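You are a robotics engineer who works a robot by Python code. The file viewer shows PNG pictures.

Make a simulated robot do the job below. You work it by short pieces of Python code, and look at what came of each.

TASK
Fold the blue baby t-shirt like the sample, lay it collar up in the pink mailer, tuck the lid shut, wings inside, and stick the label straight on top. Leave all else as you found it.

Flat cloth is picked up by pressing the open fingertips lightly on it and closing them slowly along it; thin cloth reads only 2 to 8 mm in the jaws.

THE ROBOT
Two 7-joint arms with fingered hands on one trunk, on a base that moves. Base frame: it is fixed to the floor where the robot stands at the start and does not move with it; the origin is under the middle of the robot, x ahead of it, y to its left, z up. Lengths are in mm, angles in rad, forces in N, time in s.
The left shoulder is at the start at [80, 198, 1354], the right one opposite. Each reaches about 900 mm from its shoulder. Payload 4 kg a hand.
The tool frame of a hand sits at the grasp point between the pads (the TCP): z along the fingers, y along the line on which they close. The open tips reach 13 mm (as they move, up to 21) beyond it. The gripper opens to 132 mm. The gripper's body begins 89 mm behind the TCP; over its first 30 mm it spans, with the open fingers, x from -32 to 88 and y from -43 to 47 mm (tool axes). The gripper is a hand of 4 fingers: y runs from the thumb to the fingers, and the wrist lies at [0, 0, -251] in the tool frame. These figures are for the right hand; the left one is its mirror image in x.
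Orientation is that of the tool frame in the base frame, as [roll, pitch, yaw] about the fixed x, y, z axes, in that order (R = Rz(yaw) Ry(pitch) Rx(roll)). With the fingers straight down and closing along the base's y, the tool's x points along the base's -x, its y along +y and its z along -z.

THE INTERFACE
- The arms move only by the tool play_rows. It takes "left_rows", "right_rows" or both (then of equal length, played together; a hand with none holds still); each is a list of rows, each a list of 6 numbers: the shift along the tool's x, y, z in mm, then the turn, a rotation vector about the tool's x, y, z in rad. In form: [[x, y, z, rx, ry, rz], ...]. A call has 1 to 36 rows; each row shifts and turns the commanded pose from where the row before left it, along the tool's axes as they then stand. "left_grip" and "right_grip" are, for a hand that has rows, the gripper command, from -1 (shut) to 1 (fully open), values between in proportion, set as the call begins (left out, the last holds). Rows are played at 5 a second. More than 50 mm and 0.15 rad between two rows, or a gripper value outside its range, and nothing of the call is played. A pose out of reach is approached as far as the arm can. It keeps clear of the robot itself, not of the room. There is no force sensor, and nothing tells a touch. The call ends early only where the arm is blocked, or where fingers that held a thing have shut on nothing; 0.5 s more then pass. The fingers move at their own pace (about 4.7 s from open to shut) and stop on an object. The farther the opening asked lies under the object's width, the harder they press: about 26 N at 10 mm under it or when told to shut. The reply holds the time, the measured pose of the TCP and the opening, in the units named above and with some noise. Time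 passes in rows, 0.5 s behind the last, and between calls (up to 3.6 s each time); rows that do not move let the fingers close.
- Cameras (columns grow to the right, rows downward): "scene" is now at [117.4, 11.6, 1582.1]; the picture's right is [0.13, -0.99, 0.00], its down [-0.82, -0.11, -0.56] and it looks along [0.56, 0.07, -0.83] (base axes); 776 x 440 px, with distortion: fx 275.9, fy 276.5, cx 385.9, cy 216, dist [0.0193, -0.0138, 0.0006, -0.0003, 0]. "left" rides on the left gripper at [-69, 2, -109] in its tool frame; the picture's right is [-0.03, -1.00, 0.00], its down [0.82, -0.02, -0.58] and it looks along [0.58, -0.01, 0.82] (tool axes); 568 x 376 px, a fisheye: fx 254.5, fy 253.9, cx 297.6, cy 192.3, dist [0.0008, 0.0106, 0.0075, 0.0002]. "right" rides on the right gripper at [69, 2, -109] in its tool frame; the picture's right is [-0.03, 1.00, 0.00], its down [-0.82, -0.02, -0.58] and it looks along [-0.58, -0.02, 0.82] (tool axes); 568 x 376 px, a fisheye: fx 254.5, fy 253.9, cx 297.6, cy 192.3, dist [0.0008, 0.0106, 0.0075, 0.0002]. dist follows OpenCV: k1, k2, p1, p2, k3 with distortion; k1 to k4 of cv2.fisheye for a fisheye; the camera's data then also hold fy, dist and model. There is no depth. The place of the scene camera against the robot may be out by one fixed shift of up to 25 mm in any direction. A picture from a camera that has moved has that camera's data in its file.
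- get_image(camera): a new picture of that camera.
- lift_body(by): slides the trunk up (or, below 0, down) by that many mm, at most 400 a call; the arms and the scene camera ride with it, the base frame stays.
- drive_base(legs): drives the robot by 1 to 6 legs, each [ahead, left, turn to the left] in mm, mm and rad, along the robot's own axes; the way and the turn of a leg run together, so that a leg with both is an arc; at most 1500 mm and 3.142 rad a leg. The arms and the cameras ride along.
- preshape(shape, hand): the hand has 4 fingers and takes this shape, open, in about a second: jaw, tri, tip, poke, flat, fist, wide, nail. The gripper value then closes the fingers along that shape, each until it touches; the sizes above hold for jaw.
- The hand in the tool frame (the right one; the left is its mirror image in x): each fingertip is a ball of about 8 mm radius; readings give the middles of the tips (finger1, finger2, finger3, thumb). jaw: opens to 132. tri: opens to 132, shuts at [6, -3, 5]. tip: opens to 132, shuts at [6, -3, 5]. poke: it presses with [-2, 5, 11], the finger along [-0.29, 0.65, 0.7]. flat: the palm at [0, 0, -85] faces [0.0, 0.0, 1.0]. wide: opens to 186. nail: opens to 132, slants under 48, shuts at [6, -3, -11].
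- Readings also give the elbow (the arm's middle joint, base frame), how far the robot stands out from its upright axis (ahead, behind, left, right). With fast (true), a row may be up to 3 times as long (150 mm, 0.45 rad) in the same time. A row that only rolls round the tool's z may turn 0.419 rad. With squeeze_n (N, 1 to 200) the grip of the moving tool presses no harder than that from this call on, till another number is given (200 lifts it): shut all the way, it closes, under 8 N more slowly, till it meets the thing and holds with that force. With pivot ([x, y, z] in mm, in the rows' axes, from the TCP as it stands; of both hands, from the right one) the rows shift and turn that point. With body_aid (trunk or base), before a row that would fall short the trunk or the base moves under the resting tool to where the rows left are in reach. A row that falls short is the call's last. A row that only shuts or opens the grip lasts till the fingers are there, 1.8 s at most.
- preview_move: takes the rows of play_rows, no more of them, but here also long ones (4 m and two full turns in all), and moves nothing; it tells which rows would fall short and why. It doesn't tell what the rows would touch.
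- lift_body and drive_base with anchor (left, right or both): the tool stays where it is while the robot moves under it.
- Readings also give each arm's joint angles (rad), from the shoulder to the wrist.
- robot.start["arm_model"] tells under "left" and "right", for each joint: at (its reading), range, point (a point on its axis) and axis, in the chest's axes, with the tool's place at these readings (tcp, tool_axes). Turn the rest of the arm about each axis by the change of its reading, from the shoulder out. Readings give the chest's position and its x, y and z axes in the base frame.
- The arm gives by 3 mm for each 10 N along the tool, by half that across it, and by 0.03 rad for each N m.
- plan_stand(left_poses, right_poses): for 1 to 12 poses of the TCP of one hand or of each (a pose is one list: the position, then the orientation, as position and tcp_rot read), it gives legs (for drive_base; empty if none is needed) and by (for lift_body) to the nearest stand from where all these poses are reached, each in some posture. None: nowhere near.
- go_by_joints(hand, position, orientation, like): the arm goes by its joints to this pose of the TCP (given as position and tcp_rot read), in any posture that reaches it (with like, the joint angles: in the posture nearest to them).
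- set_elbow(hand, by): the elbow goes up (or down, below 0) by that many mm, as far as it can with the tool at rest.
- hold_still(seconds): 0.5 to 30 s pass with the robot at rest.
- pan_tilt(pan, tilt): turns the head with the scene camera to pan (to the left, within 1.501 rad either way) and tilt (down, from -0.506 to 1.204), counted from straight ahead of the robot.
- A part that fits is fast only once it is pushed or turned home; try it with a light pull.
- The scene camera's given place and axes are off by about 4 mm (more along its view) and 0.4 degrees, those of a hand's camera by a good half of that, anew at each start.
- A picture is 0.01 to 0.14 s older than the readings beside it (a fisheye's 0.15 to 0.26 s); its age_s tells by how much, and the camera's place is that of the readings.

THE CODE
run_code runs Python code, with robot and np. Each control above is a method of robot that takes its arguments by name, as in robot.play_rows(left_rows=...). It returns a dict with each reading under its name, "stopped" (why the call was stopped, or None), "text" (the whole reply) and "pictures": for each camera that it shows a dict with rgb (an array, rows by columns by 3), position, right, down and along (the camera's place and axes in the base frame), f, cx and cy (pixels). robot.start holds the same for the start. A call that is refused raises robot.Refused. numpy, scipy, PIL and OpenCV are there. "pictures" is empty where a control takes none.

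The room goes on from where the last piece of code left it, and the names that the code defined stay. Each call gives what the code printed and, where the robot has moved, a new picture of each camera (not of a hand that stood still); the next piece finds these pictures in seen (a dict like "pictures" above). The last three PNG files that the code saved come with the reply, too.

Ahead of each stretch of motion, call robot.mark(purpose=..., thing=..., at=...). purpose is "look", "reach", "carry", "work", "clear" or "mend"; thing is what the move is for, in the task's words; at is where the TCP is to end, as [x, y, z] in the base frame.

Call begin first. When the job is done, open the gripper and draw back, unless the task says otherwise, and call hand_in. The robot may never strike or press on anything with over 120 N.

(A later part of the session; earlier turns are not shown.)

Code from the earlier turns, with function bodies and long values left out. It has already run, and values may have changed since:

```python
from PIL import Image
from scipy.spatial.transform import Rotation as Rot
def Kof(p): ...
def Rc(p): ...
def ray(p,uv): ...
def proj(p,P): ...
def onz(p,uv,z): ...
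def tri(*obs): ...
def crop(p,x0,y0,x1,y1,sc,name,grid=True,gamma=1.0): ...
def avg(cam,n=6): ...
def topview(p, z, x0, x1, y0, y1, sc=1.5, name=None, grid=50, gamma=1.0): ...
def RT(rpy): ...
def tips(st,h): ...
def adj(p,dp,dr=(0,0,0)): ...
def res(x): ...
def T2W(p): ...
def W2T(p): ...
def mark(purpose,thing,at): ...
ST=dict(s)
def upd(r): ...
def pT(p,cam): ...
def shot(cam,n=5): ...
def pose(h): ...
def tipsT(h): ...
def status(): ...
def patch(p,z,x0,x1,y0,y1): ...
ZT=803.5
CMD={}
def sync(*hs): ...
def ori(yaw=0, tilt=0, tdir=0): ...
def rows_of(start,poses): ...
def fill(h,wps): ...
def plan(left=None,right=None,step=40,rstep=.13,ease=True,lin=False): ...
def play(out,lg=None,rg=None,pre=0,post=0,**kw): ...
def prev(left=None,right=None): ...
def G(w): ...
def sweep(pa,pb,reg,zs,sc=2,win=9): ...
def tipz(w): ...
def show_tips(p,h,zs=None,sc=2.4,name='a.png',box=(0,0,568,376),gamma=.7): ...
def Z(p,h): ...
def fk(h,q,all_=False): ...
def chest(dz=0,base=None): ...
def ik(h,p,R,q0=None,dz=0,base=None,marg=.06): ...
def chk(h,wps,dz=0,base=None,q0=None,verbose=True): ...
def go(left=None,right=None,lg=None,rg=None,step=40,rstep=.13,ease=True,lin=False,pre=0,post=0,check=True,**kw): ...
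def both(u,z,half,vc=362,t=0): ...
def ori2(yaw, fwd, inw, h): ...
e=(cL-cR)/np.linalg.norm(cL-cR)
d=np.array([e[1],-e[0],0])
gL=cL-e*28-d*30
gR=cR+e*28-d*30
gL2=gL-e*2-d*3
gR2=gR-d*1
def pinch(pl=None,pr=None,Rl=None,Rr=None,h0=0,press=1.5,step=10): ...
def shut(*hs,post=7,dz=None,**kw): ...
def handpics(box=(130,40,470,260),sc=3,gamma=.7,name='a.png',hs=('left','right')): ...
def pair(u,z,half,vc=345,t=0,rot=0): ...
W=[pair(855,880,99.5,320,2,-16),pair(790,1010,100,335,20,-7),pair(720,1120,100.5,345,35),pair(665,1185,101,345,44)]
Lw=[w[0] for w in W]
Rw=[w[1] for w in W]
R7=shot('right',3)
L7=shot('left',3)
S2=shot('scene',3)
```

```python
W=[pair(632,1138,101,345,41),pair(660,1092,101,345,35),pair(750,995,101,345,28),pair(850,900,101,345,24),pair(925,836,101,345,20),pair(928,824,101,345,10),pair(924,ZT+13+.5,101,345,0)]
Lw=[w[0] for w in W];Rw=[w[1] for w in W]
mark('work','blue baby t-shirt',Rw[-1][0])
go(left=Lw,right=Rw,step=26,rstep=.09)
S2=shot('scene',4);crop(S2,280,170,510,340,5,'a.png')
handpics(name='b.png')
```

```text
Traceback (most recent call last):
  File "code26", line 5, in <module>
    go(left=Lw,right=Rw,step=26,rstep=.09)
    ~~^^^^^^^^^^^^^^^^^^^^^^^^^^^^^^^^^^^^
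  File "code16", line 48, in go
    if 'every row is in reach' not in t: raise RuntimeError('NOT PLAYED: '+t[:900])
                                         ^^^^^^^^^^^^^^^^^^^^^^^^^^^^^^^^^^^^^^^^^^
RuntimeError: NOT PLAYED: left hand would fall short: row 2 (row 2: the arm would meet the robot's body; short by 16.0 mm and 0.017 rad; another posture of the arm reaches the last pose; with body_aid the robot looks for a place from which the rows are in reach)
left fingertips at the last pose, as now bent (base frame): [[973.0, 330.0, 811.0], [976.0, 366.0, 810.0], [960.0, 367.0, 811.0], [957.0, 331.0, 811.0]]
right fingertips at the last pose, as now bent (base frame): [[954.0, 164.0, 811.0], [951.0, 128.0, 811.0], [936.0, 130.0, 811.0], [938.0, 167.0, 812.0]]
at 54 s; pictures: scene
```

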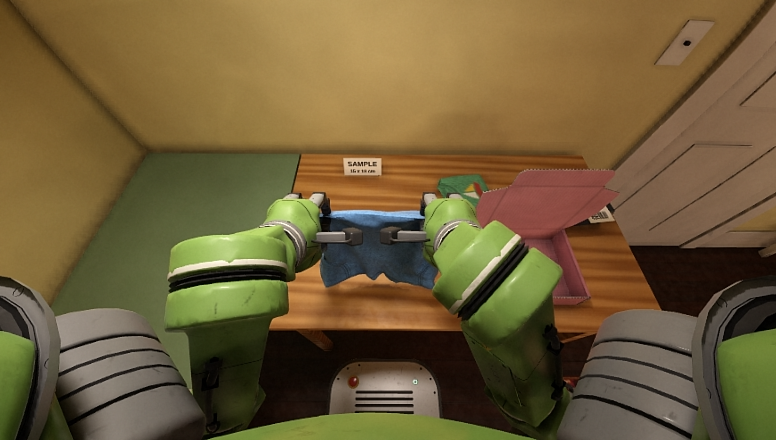

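```python
def okpath(left=None,right=None,**kw):
    out=plan(left,right,**kw); n=len(next(iter(out.values()))); idx=sorted(set(np.linspace(0,n-1,min(n,30)).round().astype(int)))
    t=robot.preview_move(**{h+'_rows':rows_of(CMD[h],[v[i] for i in idx]) for h,v in out.items()})['text']
    return 'every row is in reach' in t,t
for u0,t0 in((640,33),(650,34),(658,35),(665,36)):
    W=[pair(u0,1128,101,345,t0),pair(u0+32,1085,101,345,t0-5),pair(u0+115,995,101,345,26),pair(u0+210,900,101,345,23),pair(u0+285,836,101,345,20),pair(u0+288,824,101,345,10),pair(u0+284,ZT+13+.5,101,345,0)]
    Lw=[w[0] for w in W];Rw=[w[1] for w in W]
    ok,t=okpath(Lw,Rw,step=26,rstep=.09); print(u0,ok,t[:200])
    if ok: break
if ok:
    mark('work','blue baby t-shirt',Rw[-1][0])
    go(left=Lw,right=Rw,step=26,rstep=.09)
    S2=shot('scene',4);crop(S2,280,170,510,340,5,'a.png')
    handpics(name='b.png')
```

```text
640 True every row is in reach
left fingertips at the last pose, as now bent (base frame): [[973.0, 330.0, 811.0], [976.0, 366.0, 810.0], [960.0, 367.0, 811.0], [957.0, 331.0, 811.0]]
right fingertips at the l
left [924.8 445.7 817.1] err [ 0.8 -0.3  0.1] rot err 0.004 w 0.0
right [925.4 244.1 817.6] err [1.4 0.1 0.6] rot err 0.004 w 0.0
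at 61 s; pictures: scene, right, left, a.png, b.png
```

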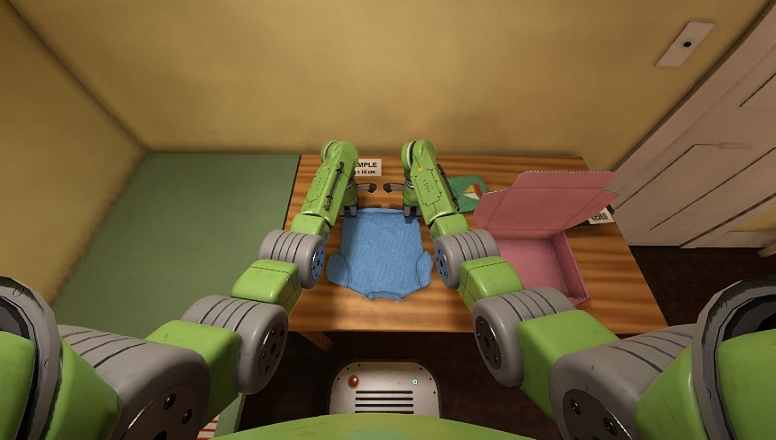

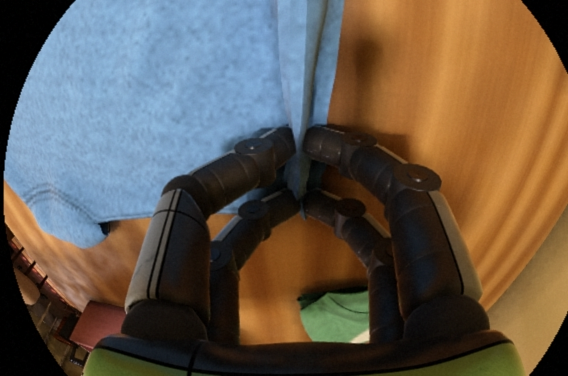

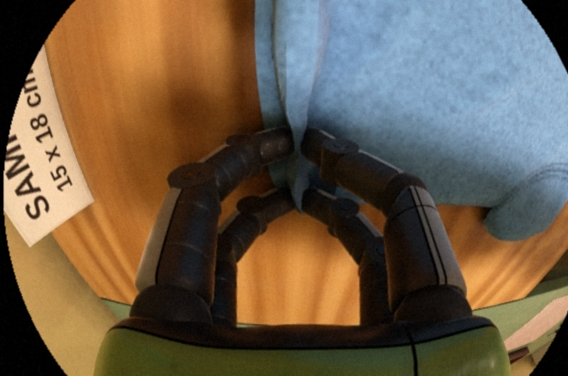

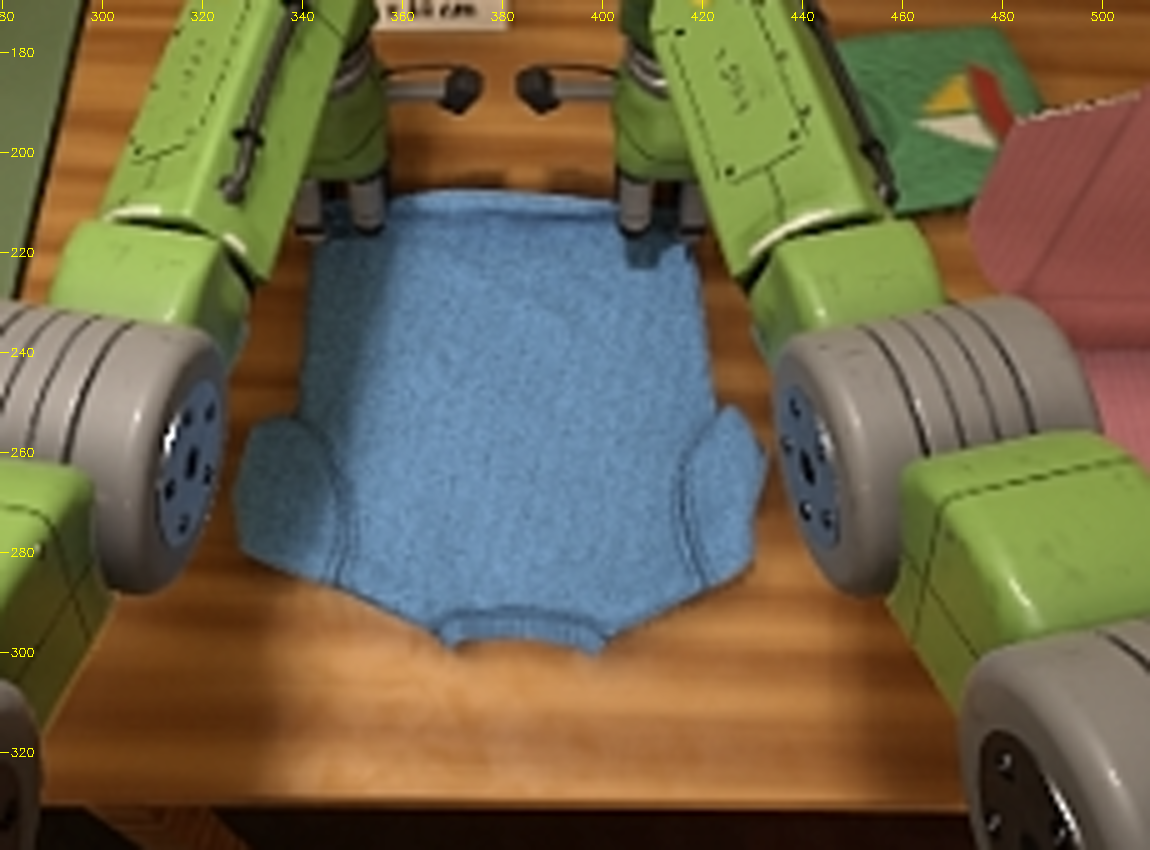

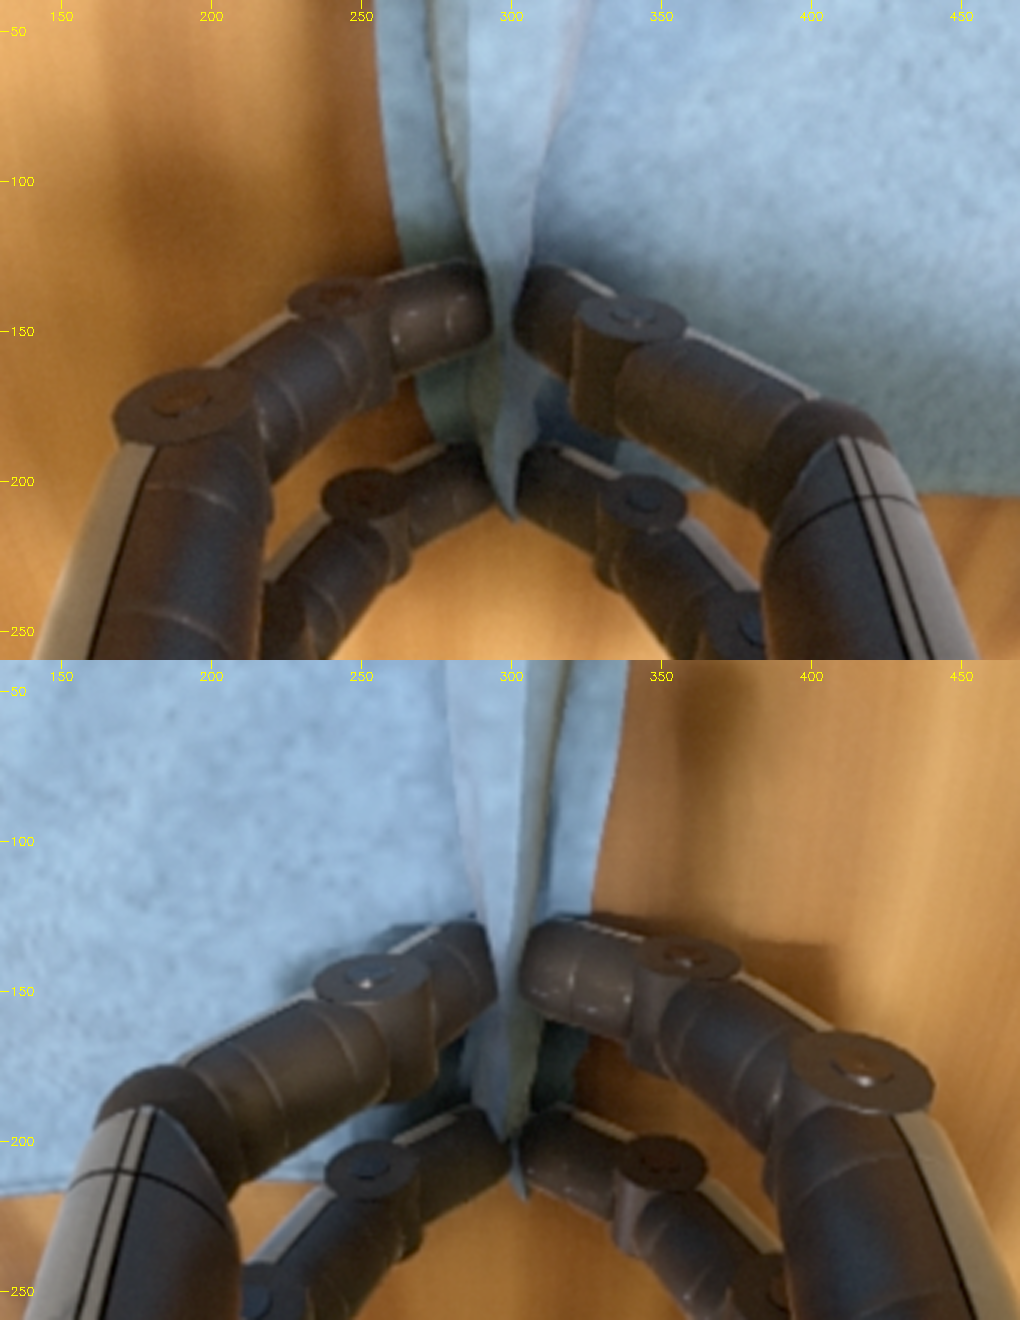

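```python
mark('clear','blue baby t-shirt',(942,244,880))
pl,pr_=CMD['left'][0].copy(),CMD['right'][0].copy()
go(left=[Z(pl+[3,0,0],-1.2),Z(pl+[18,0,0],-1.5)],right=[Z(pr_+[3,0,0],-1.2),Z(pr_+[18,0,0],-1.5)],lg=G(36),rg=G(36),step=3,ease=False,post=1)
go(left=[Z(pl+[18,0,0],25),(900,480,900)],right=[Z(pr_+[18,0,0],25),(900,210,900)],step=25)
S4=shot('scene',10);R8=shot('right',6);L8=shot('left',6)
topview(S4,ZT+3,580,1000,140,560,2.8,'a.png',grid=20)
Image.fromarray(np.hstack([topview(L8,ZT+3,600,1000,380,570,2.8,None,grid=20),topview(R8,ZT+3,600,1000,130,320,2.8,None,grid=20)])).save('b.png')
```

```text
left [942.1 446.1 815. ] err [0.1 0.1 0. ] rot err 0.004 w 12.4
right [942.8 243.5 814.7] err [ 0.8 -0.5 -0.3] rot err 0.000 w 15.4
left [899.9 480.2 899.7] err [-0.1  0.2 -0.3] rot err 0.006 w 36.2
right [899.7 209.  899.2] err [-0.3 -1.  -0.8] rot err 0.002 w 36.5
at 65 s; pictures: scene, right, left, a.png, b.png
```

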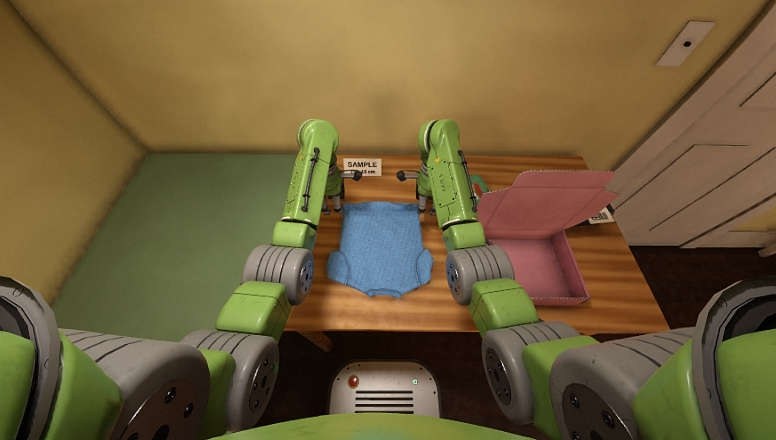

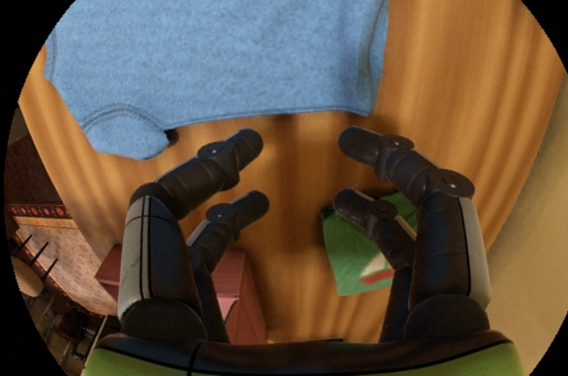

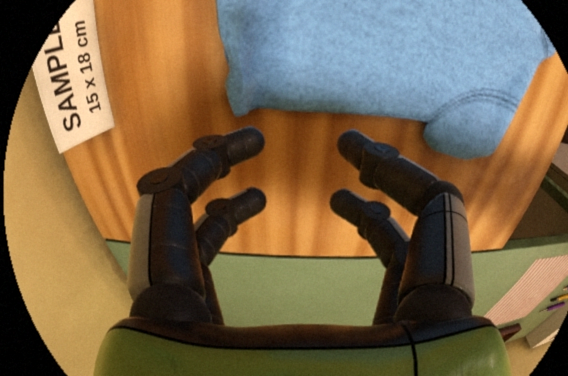

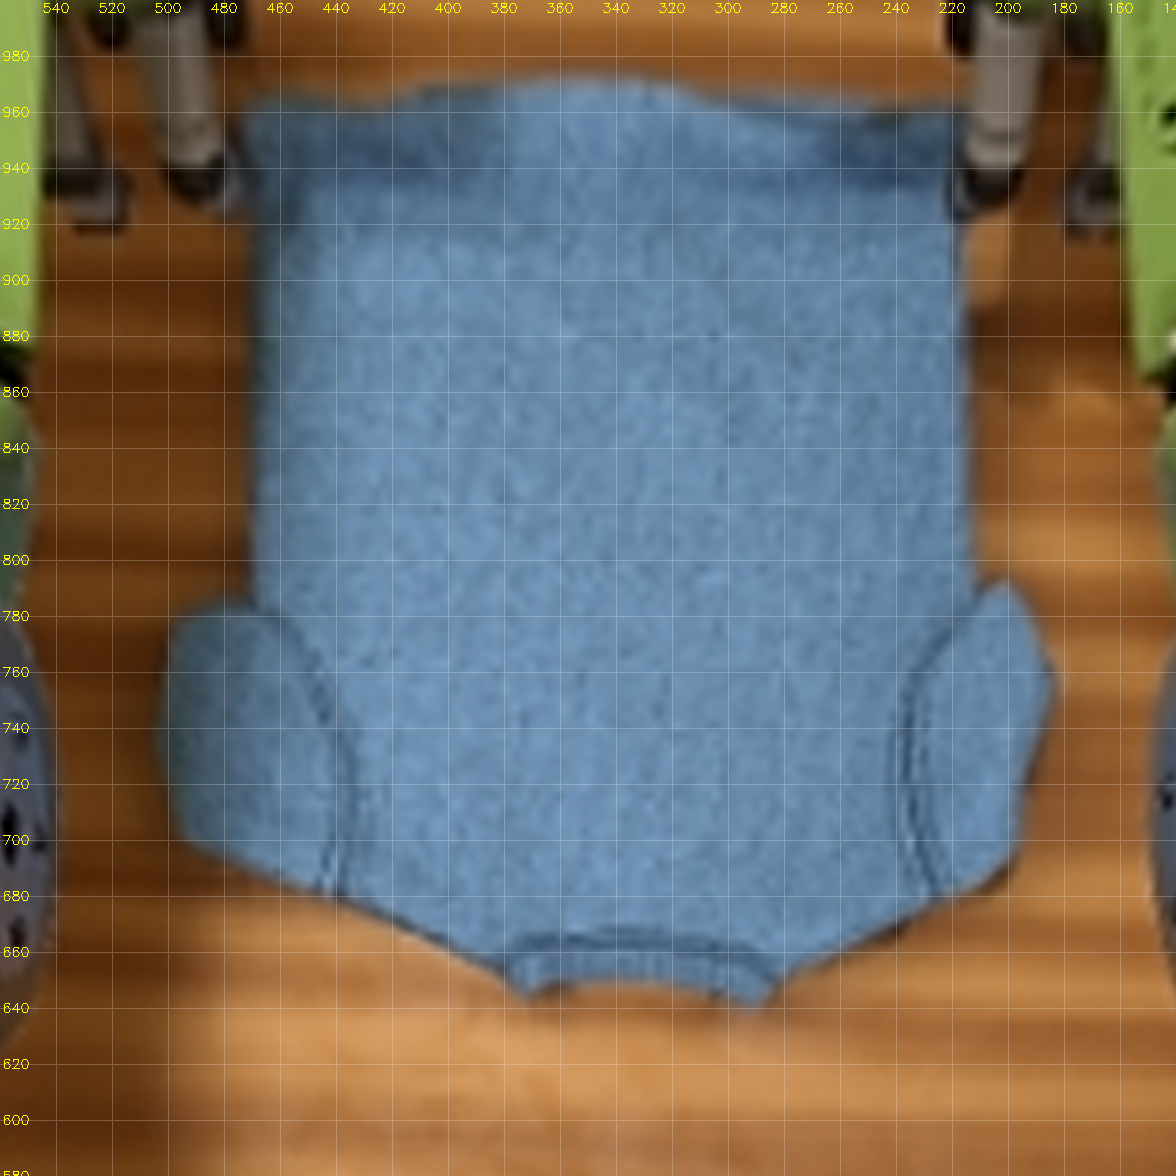

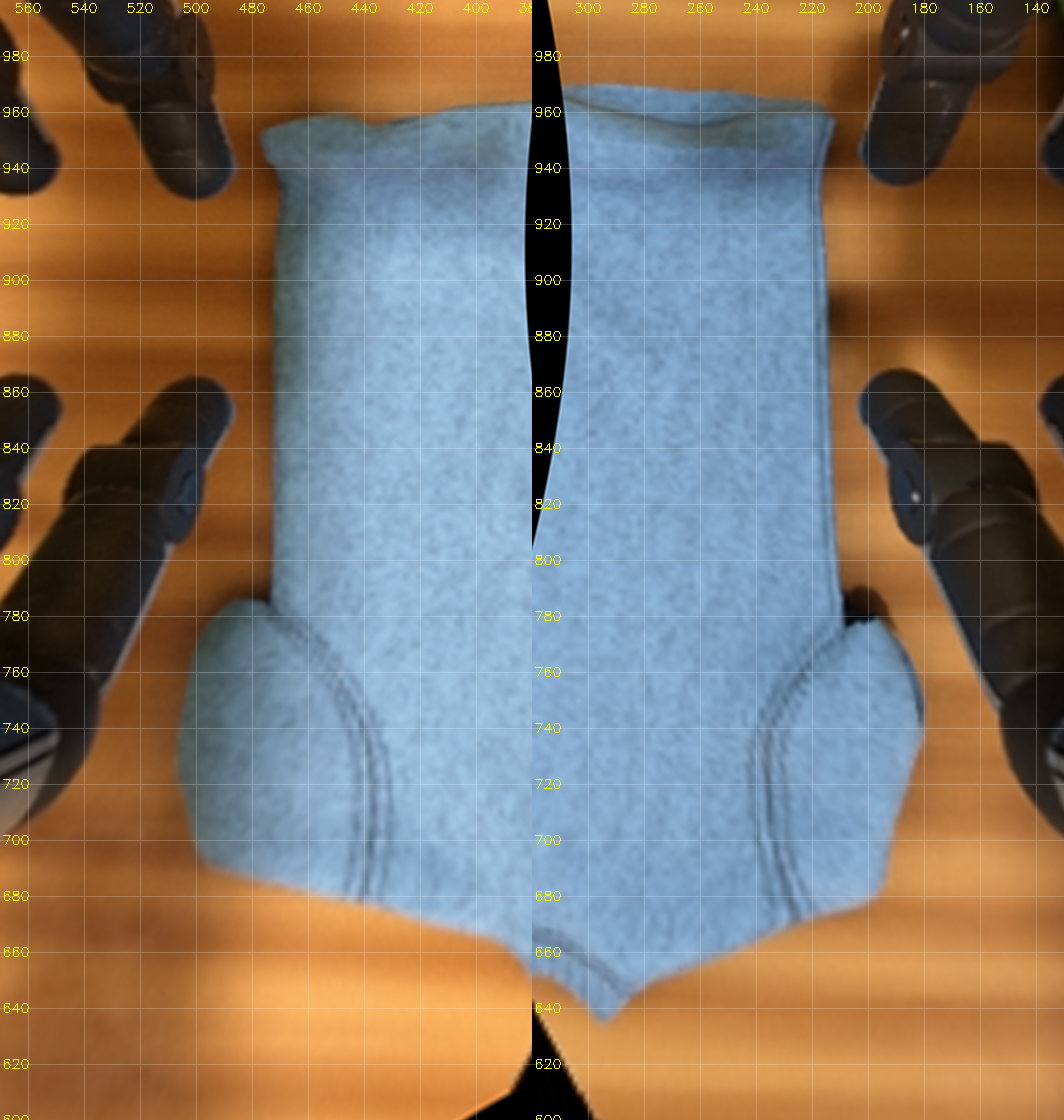

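```python
Image.fromarray(np.vstack([np.hstack([crop(L8,205,0,315,130,6,None,gamma=.8),crop(R8,300,0,410,130,6,None,gamma=.8)]),np.hstack([crop(L8,415,70,525,170,6,None,gamma=.8),crop(R8,80,80,190,180,6,None,gamma=.8)])])).save('a.png')
crop(S4,320,190,440,305,10,'b.png')
```

```text
at 65 s; pictures: a.png, b.png
```

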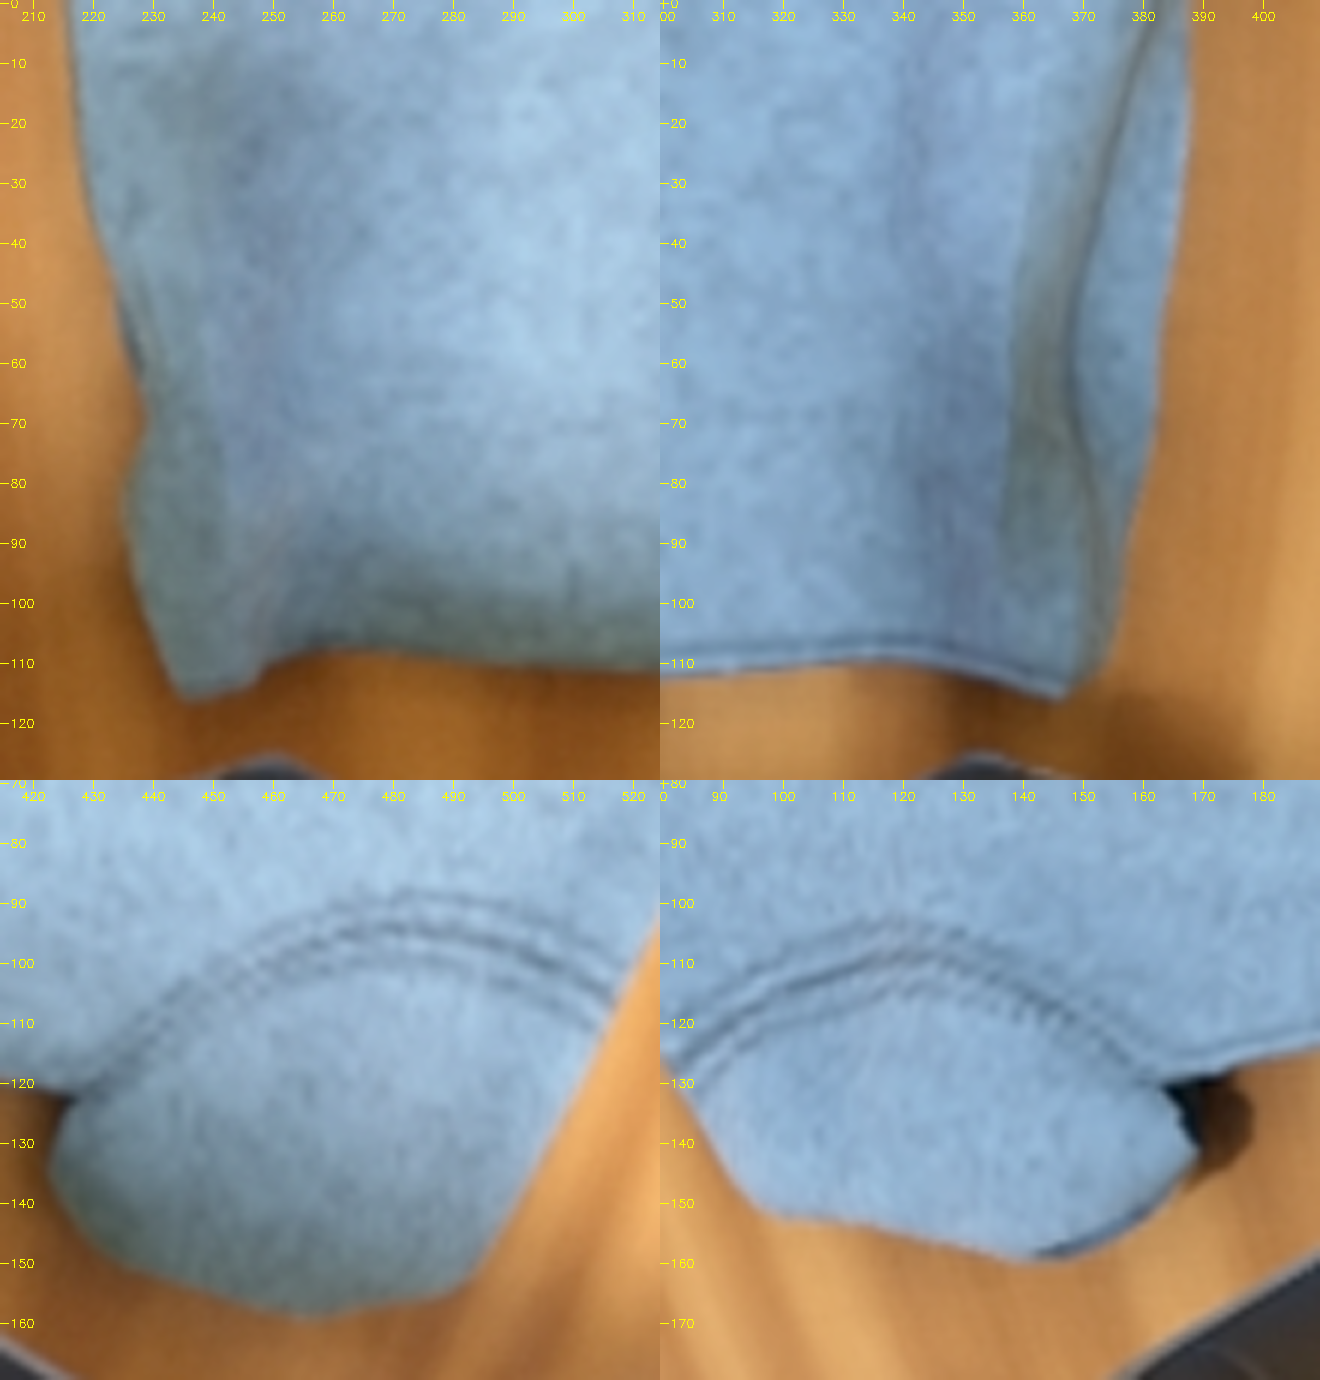

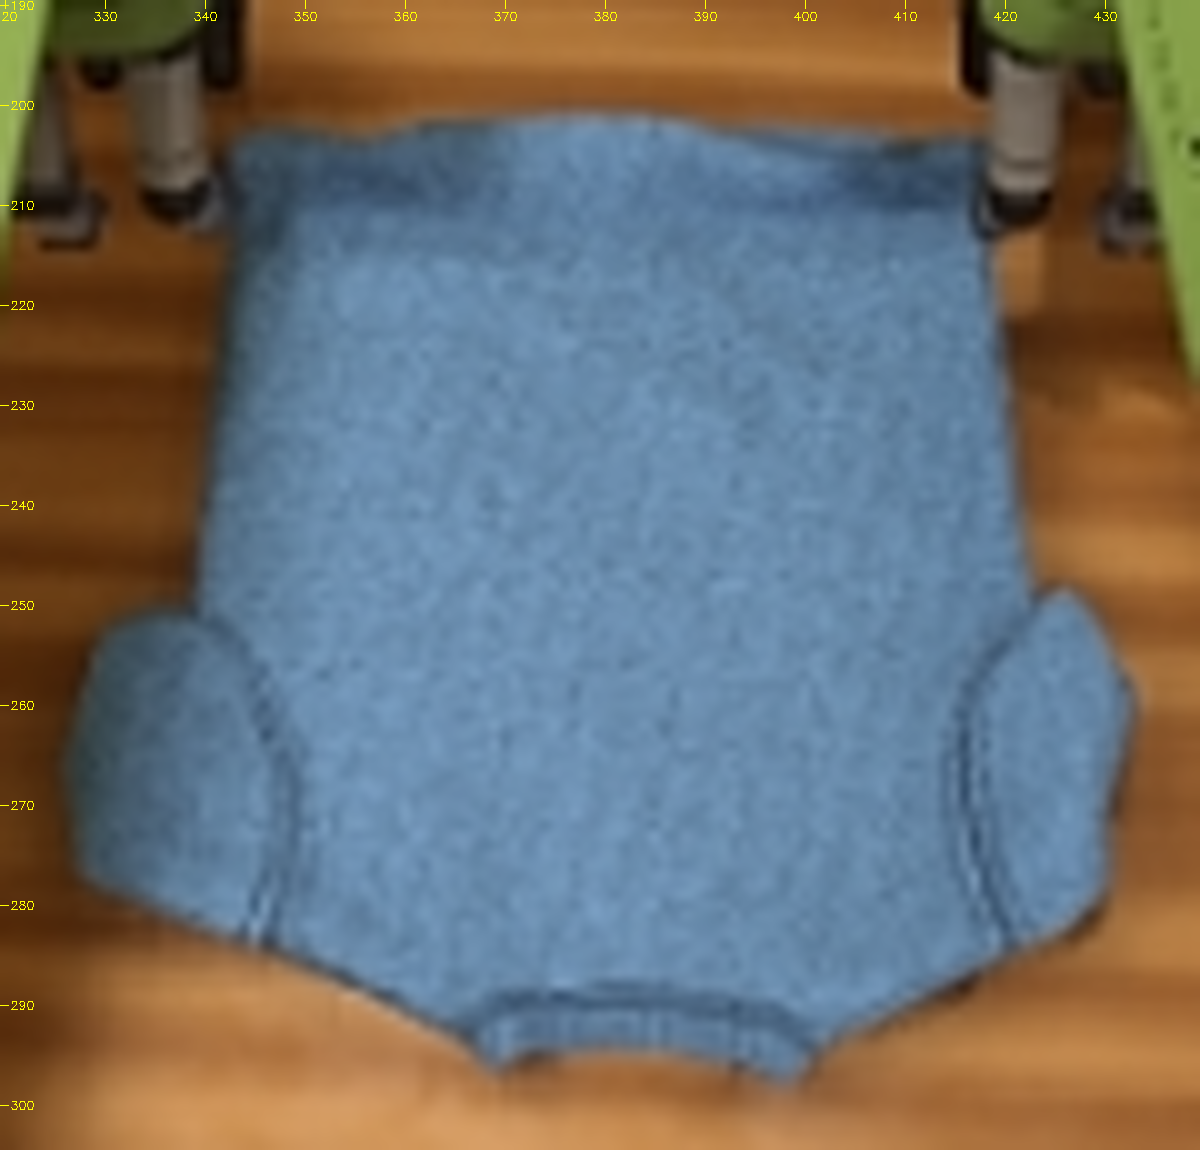

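```python
def oriS(yaw,lean): # lean>0: fingers point toward +v
    return Rot.from_euler('x',lean,degrees=True).as_matrix()@ori(yaw)
print(oriS(0,20)[:,2])
PL=[((738,493,815),oriS(-180,0)),((738,420,880),oriS(-180,0)),((738,354,822),oriS(-180,-8)),((905,228,815),oriS(-180,0)),((905,270,850),oriS(-180,-10)),((905,300,822),oriS(-180,-20))]
PR=[((905,457,815),oriS(0,0)),((905,415,850),oriS(0,10)),((905,386,822),oriS(0,20)),((738,195,815),oriS(0,0)),((738,260,880),oriS(0,0)),((738,326,822),oriS(0,8))]
for bu in(316,350,380,410):
    print(bu,[(cz,chk('left',PL,base=(bu,338,0,cz),q0=[-.2,0,.9,.8,.7,-2.1,-.7],verbose=False)[0],chk('right',PR,base=(bu,338,0,cz),q0=[-.2,0,.9,.8,2.4,2.1,.9],verbose=False)[0]) for cz in(1350,1300,1250,1200,1150)])
chk('left',PL,base=(390,338,0,1260),q0=[-.2,0,.9,.8,.7,-2.1,-.7]);chk('right',PR,base=(390,338,0,1260),q0=[-.2,0,.9,.8,2.4,2.1,.9])
```

```text
[ 0.   0.3 -0.9]
316 [(1350, False, False), (1300, True, False), (1250, True, True), (1200, False, False), (1150, False, False)]
350 [(1350, True, False), (1300, True, True), (1250, True, True), (1200, False, False), (1150, False, False)]
380 [(1350, True, False), (1300, True, True), (1250, True, True), (1200, False, False), (1150, False, False)]
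410 [(1350, True, False), (1300, True, True), (1250, True, True), (1200, False, False), (1150, False, False)]
left [738. 493. 815.] err 0 0.00 [-0.16, -0.91, 1.33, 1.42, 0.87, -2.34, -0.55]
left [738. 420. 880.] err 0 0.00 [-0.4, -0.94, 1.6, 1.29, 1.03, -2.56, -0.14]
left [738. 354. 822.] err 0 0.00 [-0.5, -0.76, 1.32, 1.31, 0.94, -2.26, -0.22]
left [905. 228. 815.] err 0 0.00 [-0.61, 0.36, 0.8, 0.53, 0.7, -2.07, -0.25]
left [905. 270. 850.] err 0 0.00 [-0.47, 0.1, 1.04, 0.67, 0.91, -2.16, -0.31]
left [905. 300. 822.] err 0 0.00 [-0.33, -0.03, 1.02, 0.79, 1.01, -2.04, -0.51]
right [905. 457. 815.] err 0 0.00 [-0.63, 0.41, 0.67, 0.63, 2.41, 2.12, 1.47]
right [905. 415. 850.] err 0 0.00 [-0.49, 0.17, 0.89, 0.81, 2.5, 2.23, 1.3]
right [905. 386. 822.] err 0 0.00 [-0.35, 0.05, 0.84, 0.95, 2.75, 2.1, 1.27]
right [738. 195. 815.] err 0 0.00 [-0.2, -0.86, 1.28, 1.45, 2.25, 2.38, 0.88]
right [738. 260. 880.] err 0 0.00 [-0.42, -0.87, 1.52, 1.34, 2.04, 2.64, 0.89]
right [738. 326. 822.] err 0 0.00 [-0.51, -0.61, 1.08, 1.49, 2.35, 2.42, 1.2]
at 65 s; pictures: none, as the robot has not moved
```

```python
mark('reach','left side of the blue baby t-shirt',(905,457,855))
upd(robot.drive_base(legs=[[50,6,0]])); upd(robot.lift_body(by=-50)); sync(); status()
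Lw=[((860,495,885),oriS(-125,0)),((738,493,862),oriS(-180,0))]
Rw=[((940,290,880),oriS(-55,0)),((905,457,850),oriS(0,0))]
go(left=Lw,right=Rw,lg=G(30),rg=G(30),step=30)
R9=shot('right',4);L9=shot('left',4)
show_tips(R9,'right',box=(100,0,500,260),sc=3);show_tips(L9,'left',name='b.png',box=(100,0,500,260),sc=3)
Image.fromarray(np.hstack([topview(L9,ZT+3,660,980,400,540,3.5,None,grid=20),topview(R9,ZT+3,660,980,400,540,3.5,None,grid=20)])).save('c.png')
```

```text
left [950.4 486.6 849.9] x [-0.0, 1.0, 0.0] z [0.0, 0.0, -1.0] w 36.2 jaw q [-0.1, 0.23, 0.72, 0.85, 0.81, -2.26, 0.91]
right [949.9 216.  849.5] x [-0.0, 1.0, -0.0] z [-0.0, -0.0, -1.0] w 36.5 jaw q [-0.15, 0.29, 0.6, 0.94, 2.3, 2.3, 2.45]
base [369.8 337.6] -0.003 chest z 1300.3 t 68.0
left [738.5 492.8 862. ] err [ 0.5 -0.2  0. ] rot err 0.004 w 28.9
right [906.1 456.9 849.8] err [ 1.1 -0.1 -0.2] rot err 0.004 w 28.6
at 72 s; pictures: scene, right, left, a.png, b.png, c.png
```

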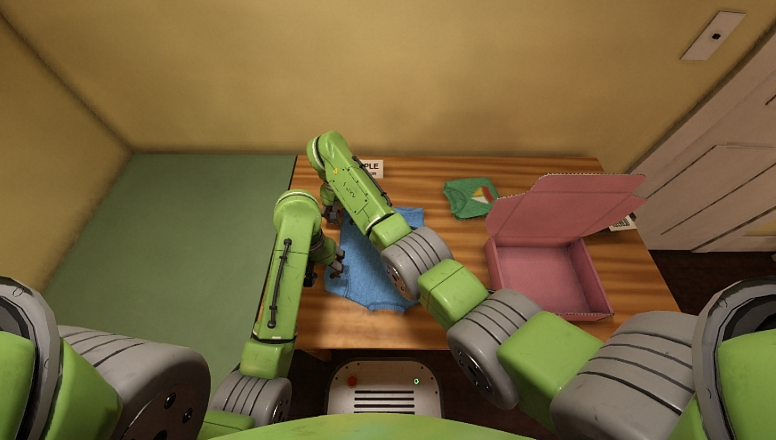

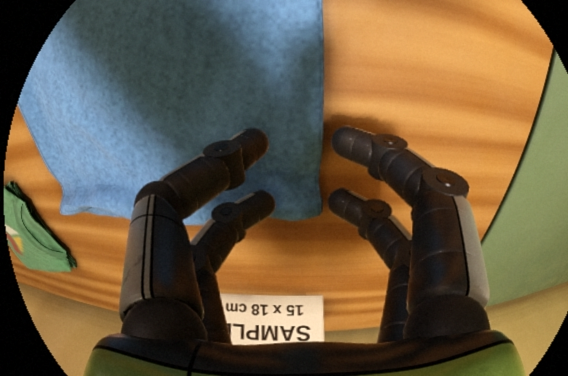

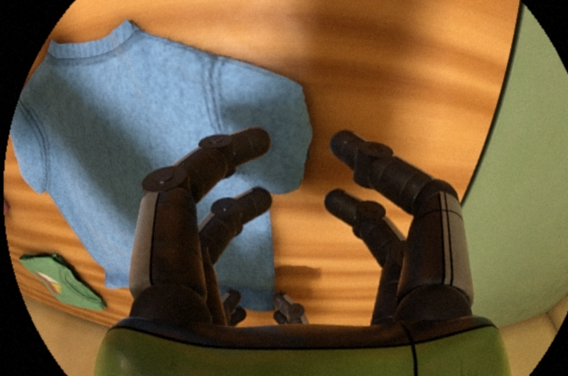

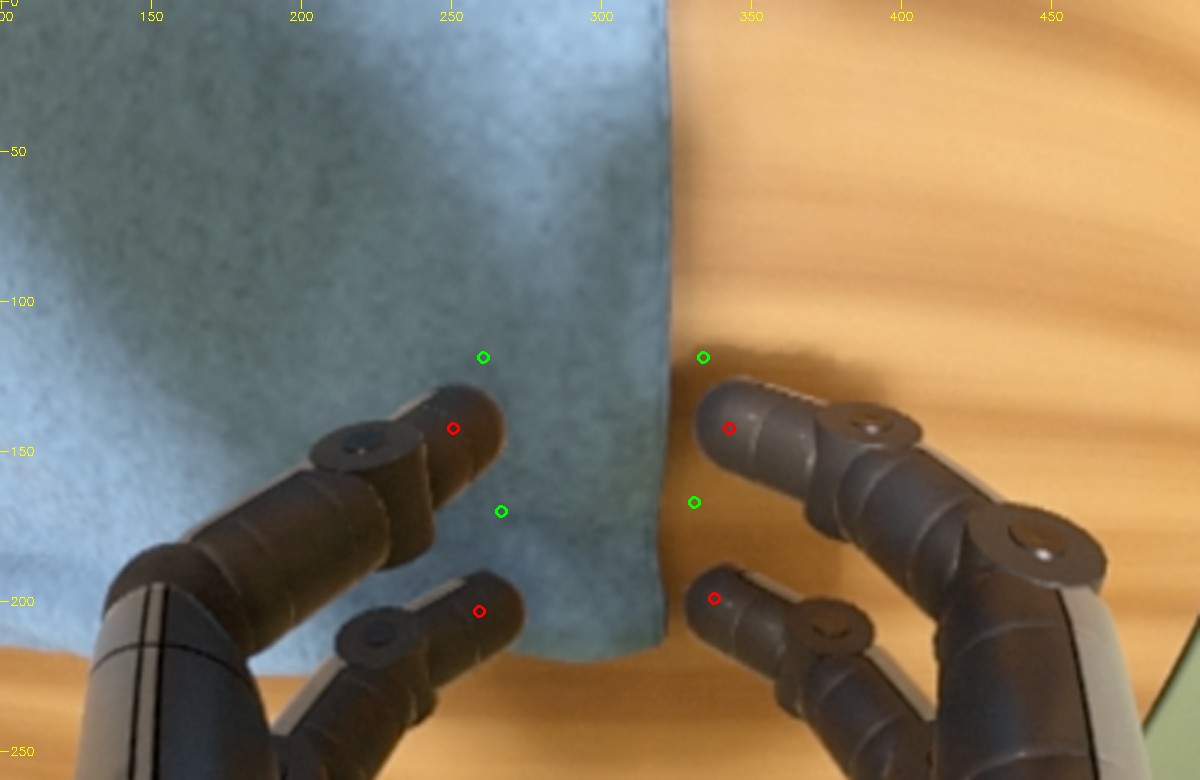

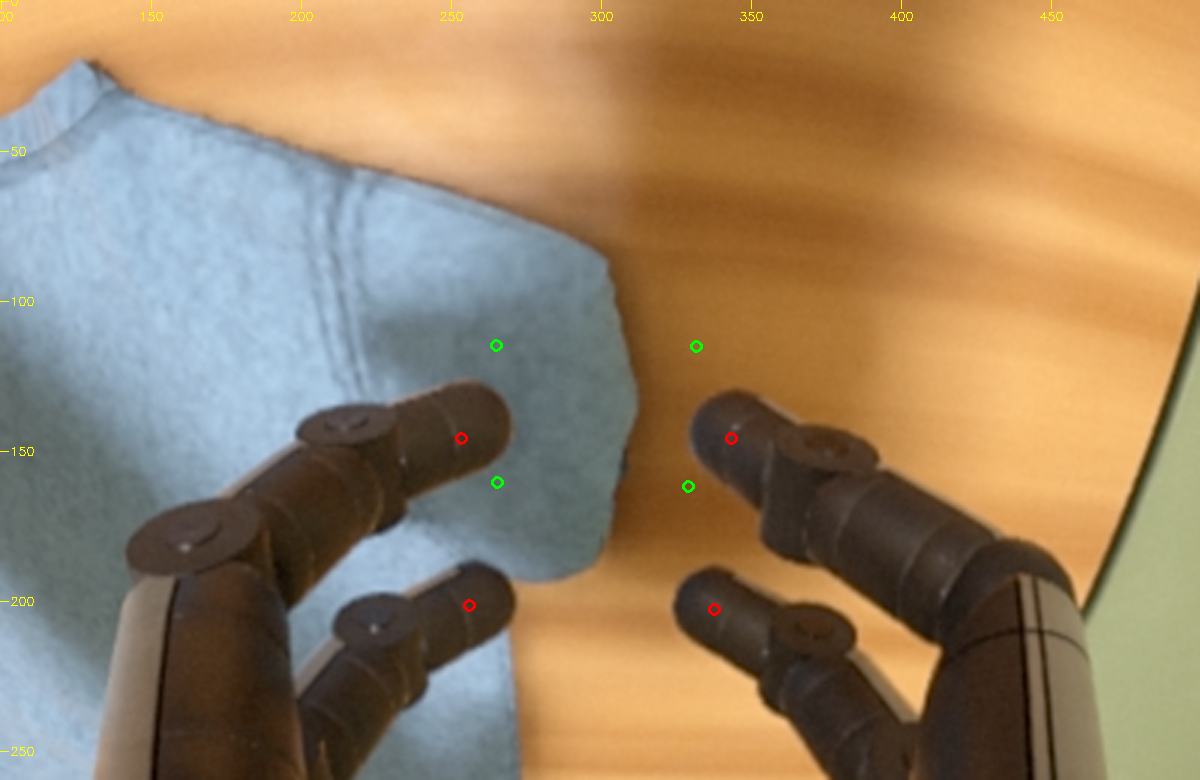

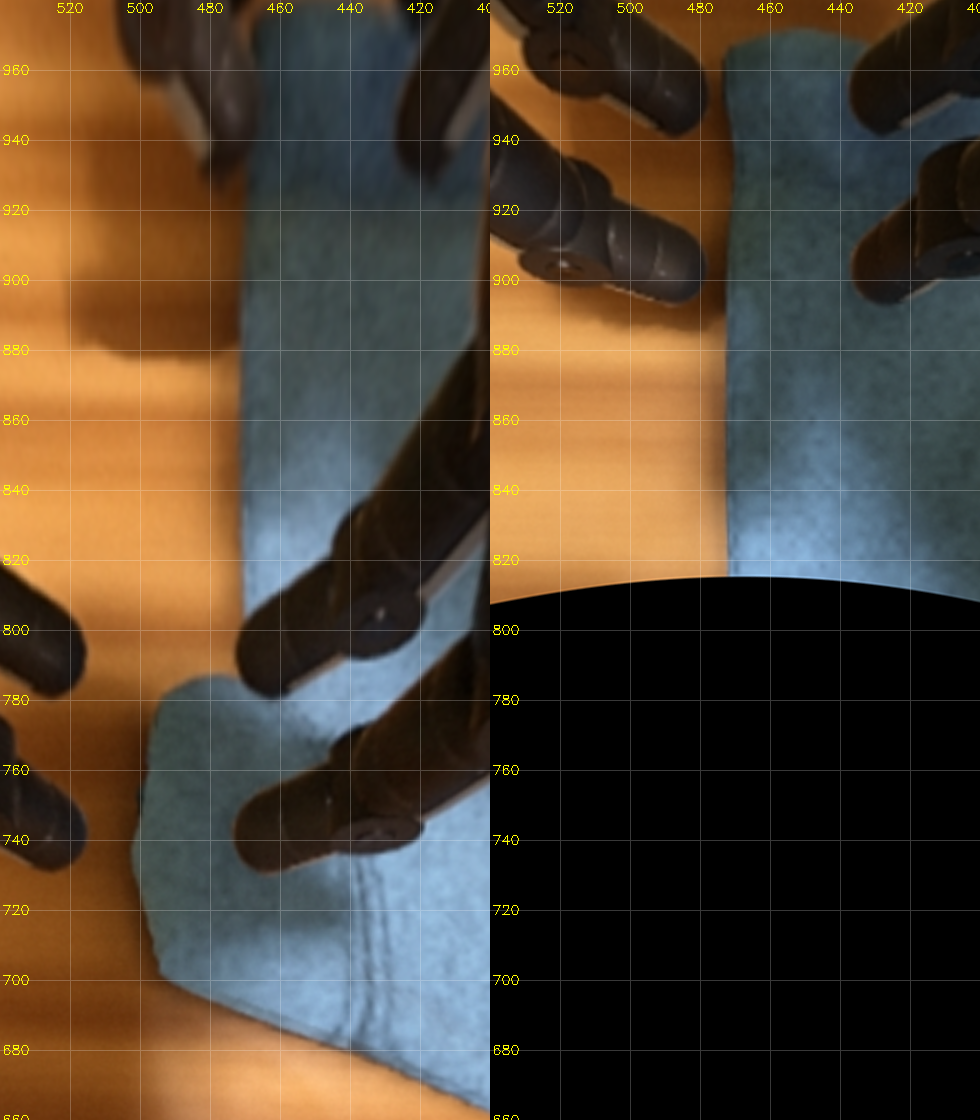

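```python
def arc(u,v0,v1,h1,hk,yaw,l0,l1,n=6):
    out=[]; c=(v0+v1)/2; r=(v0-v1)/2
    for a in np.linspace(0,np.pi,n+1)[1:]:
        f=a/np.pi
        out.append((np.array([u,c+r*np.cos(a),ZT+13+h1*f+hk*abs(r)*np.sin(a)]),oriS(yaw,l0+(l1-l0)*f)))
    return out
AL=arc(738,478,356,10,.85,-180,0,-10); AR=arc(905,442,387,9,.9,0,0,20)
ok,t=okpath([((738,478,816),oriS(-180,0))]+AL,[((905,442,816),oriS(0,0))]+AR,step=20); print(t[:300])
if ok:
    mark('reach','left side of the blue baby t-shirt',(905,457,814))
    go(left=[(738,492,826),(738,492,815)],right=[(905,456,824),(905,456,814)],step=12)
    go(left=[(738,478,815)],right=[(905,442,814)],lg=-1,rg=-1,step=2.8,ease=False,post=4,check=False)
    for h in('left','right'): print(ST[h+'_fingertips'])
    handpics()
```

```text
every row is in reach
left fingertips at the last pose, as now bent (base frame): [[751.0, 257.0, 825.0], [787.0, 253.0, 825.0], [792.0, 298.0, 817.0], [756.0, 301.0, 817.0]]
right fingertips at the last pose, as now bent (base frame): [[926.0, 317.0, 828.0], [962.0, 313.0, 827.0], [957.0, 271.0, 81
left [739.2 491.9 816.1] err [ 1.2 -0.1  1.1] rot err 0.003 w 29.2
right [906.6 455.7 815.4] err [ 1.6 -0.3  1.4] rot err 0.004 w 28.9
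left [738.6 477.8 817. ] err [ 0.6 -0.2  2. ] rot err 0.002 w 0.0
right [906.9 442.  816. ] err [ 1.9 -0.   2. ] rot err 0.003 w 0.0
[[-17.8, 8.5, 6.2], [18.3, 7.2, 7.0], [17.6, -9.7, 7.4], [-18.1, -6.2, 5.2]]
[[18.0, 7.7, 5.8], [-17.9, 7.4, 6.5], [-18.5, -8.2, 5.9], [18.5, -7.1, 5.8]]
at 76 s; pictures: scene, right, left, a.png
```

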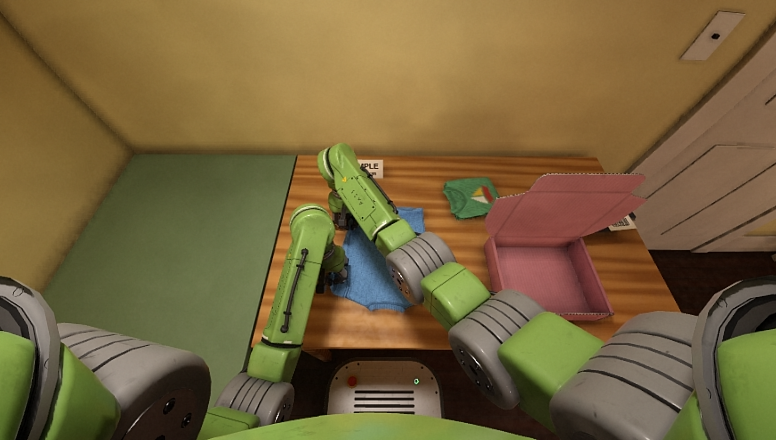

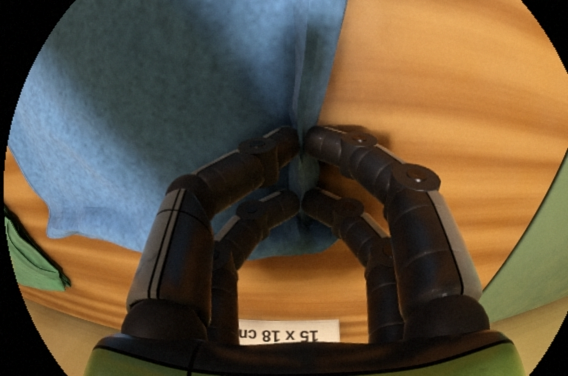

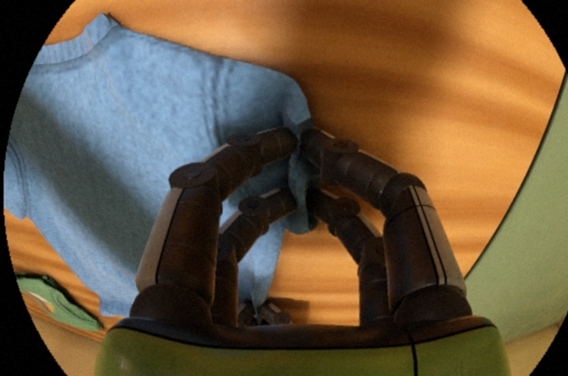

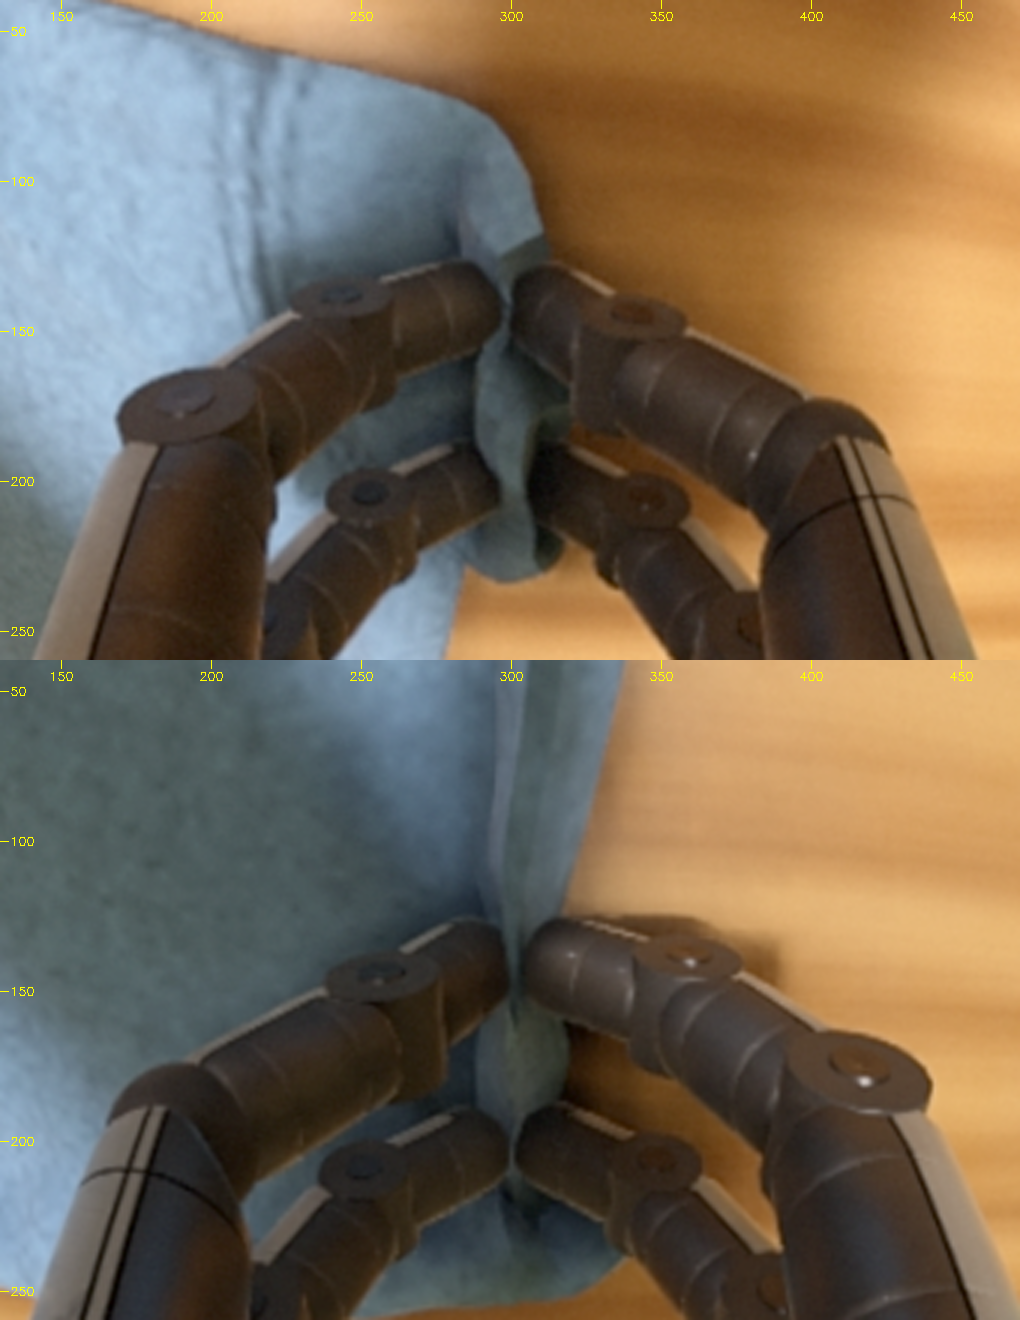

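```python
L10=shot('left',4);R10=shot('right',4);S5=shot('scene',5)
Image.fromarray(np.hstack([topview(L10,ZT+3,620,1000,180,520,2,None,grid=20),topview(S5,ZT+3,620,1000,180,520,2,None,grid=20)])).save('a.png')
topview(R10,ZT+3,800,1020,180,520,3,'b.png',grid=20)
```

```text
at 80 s; pictures: a.png, b.png
```

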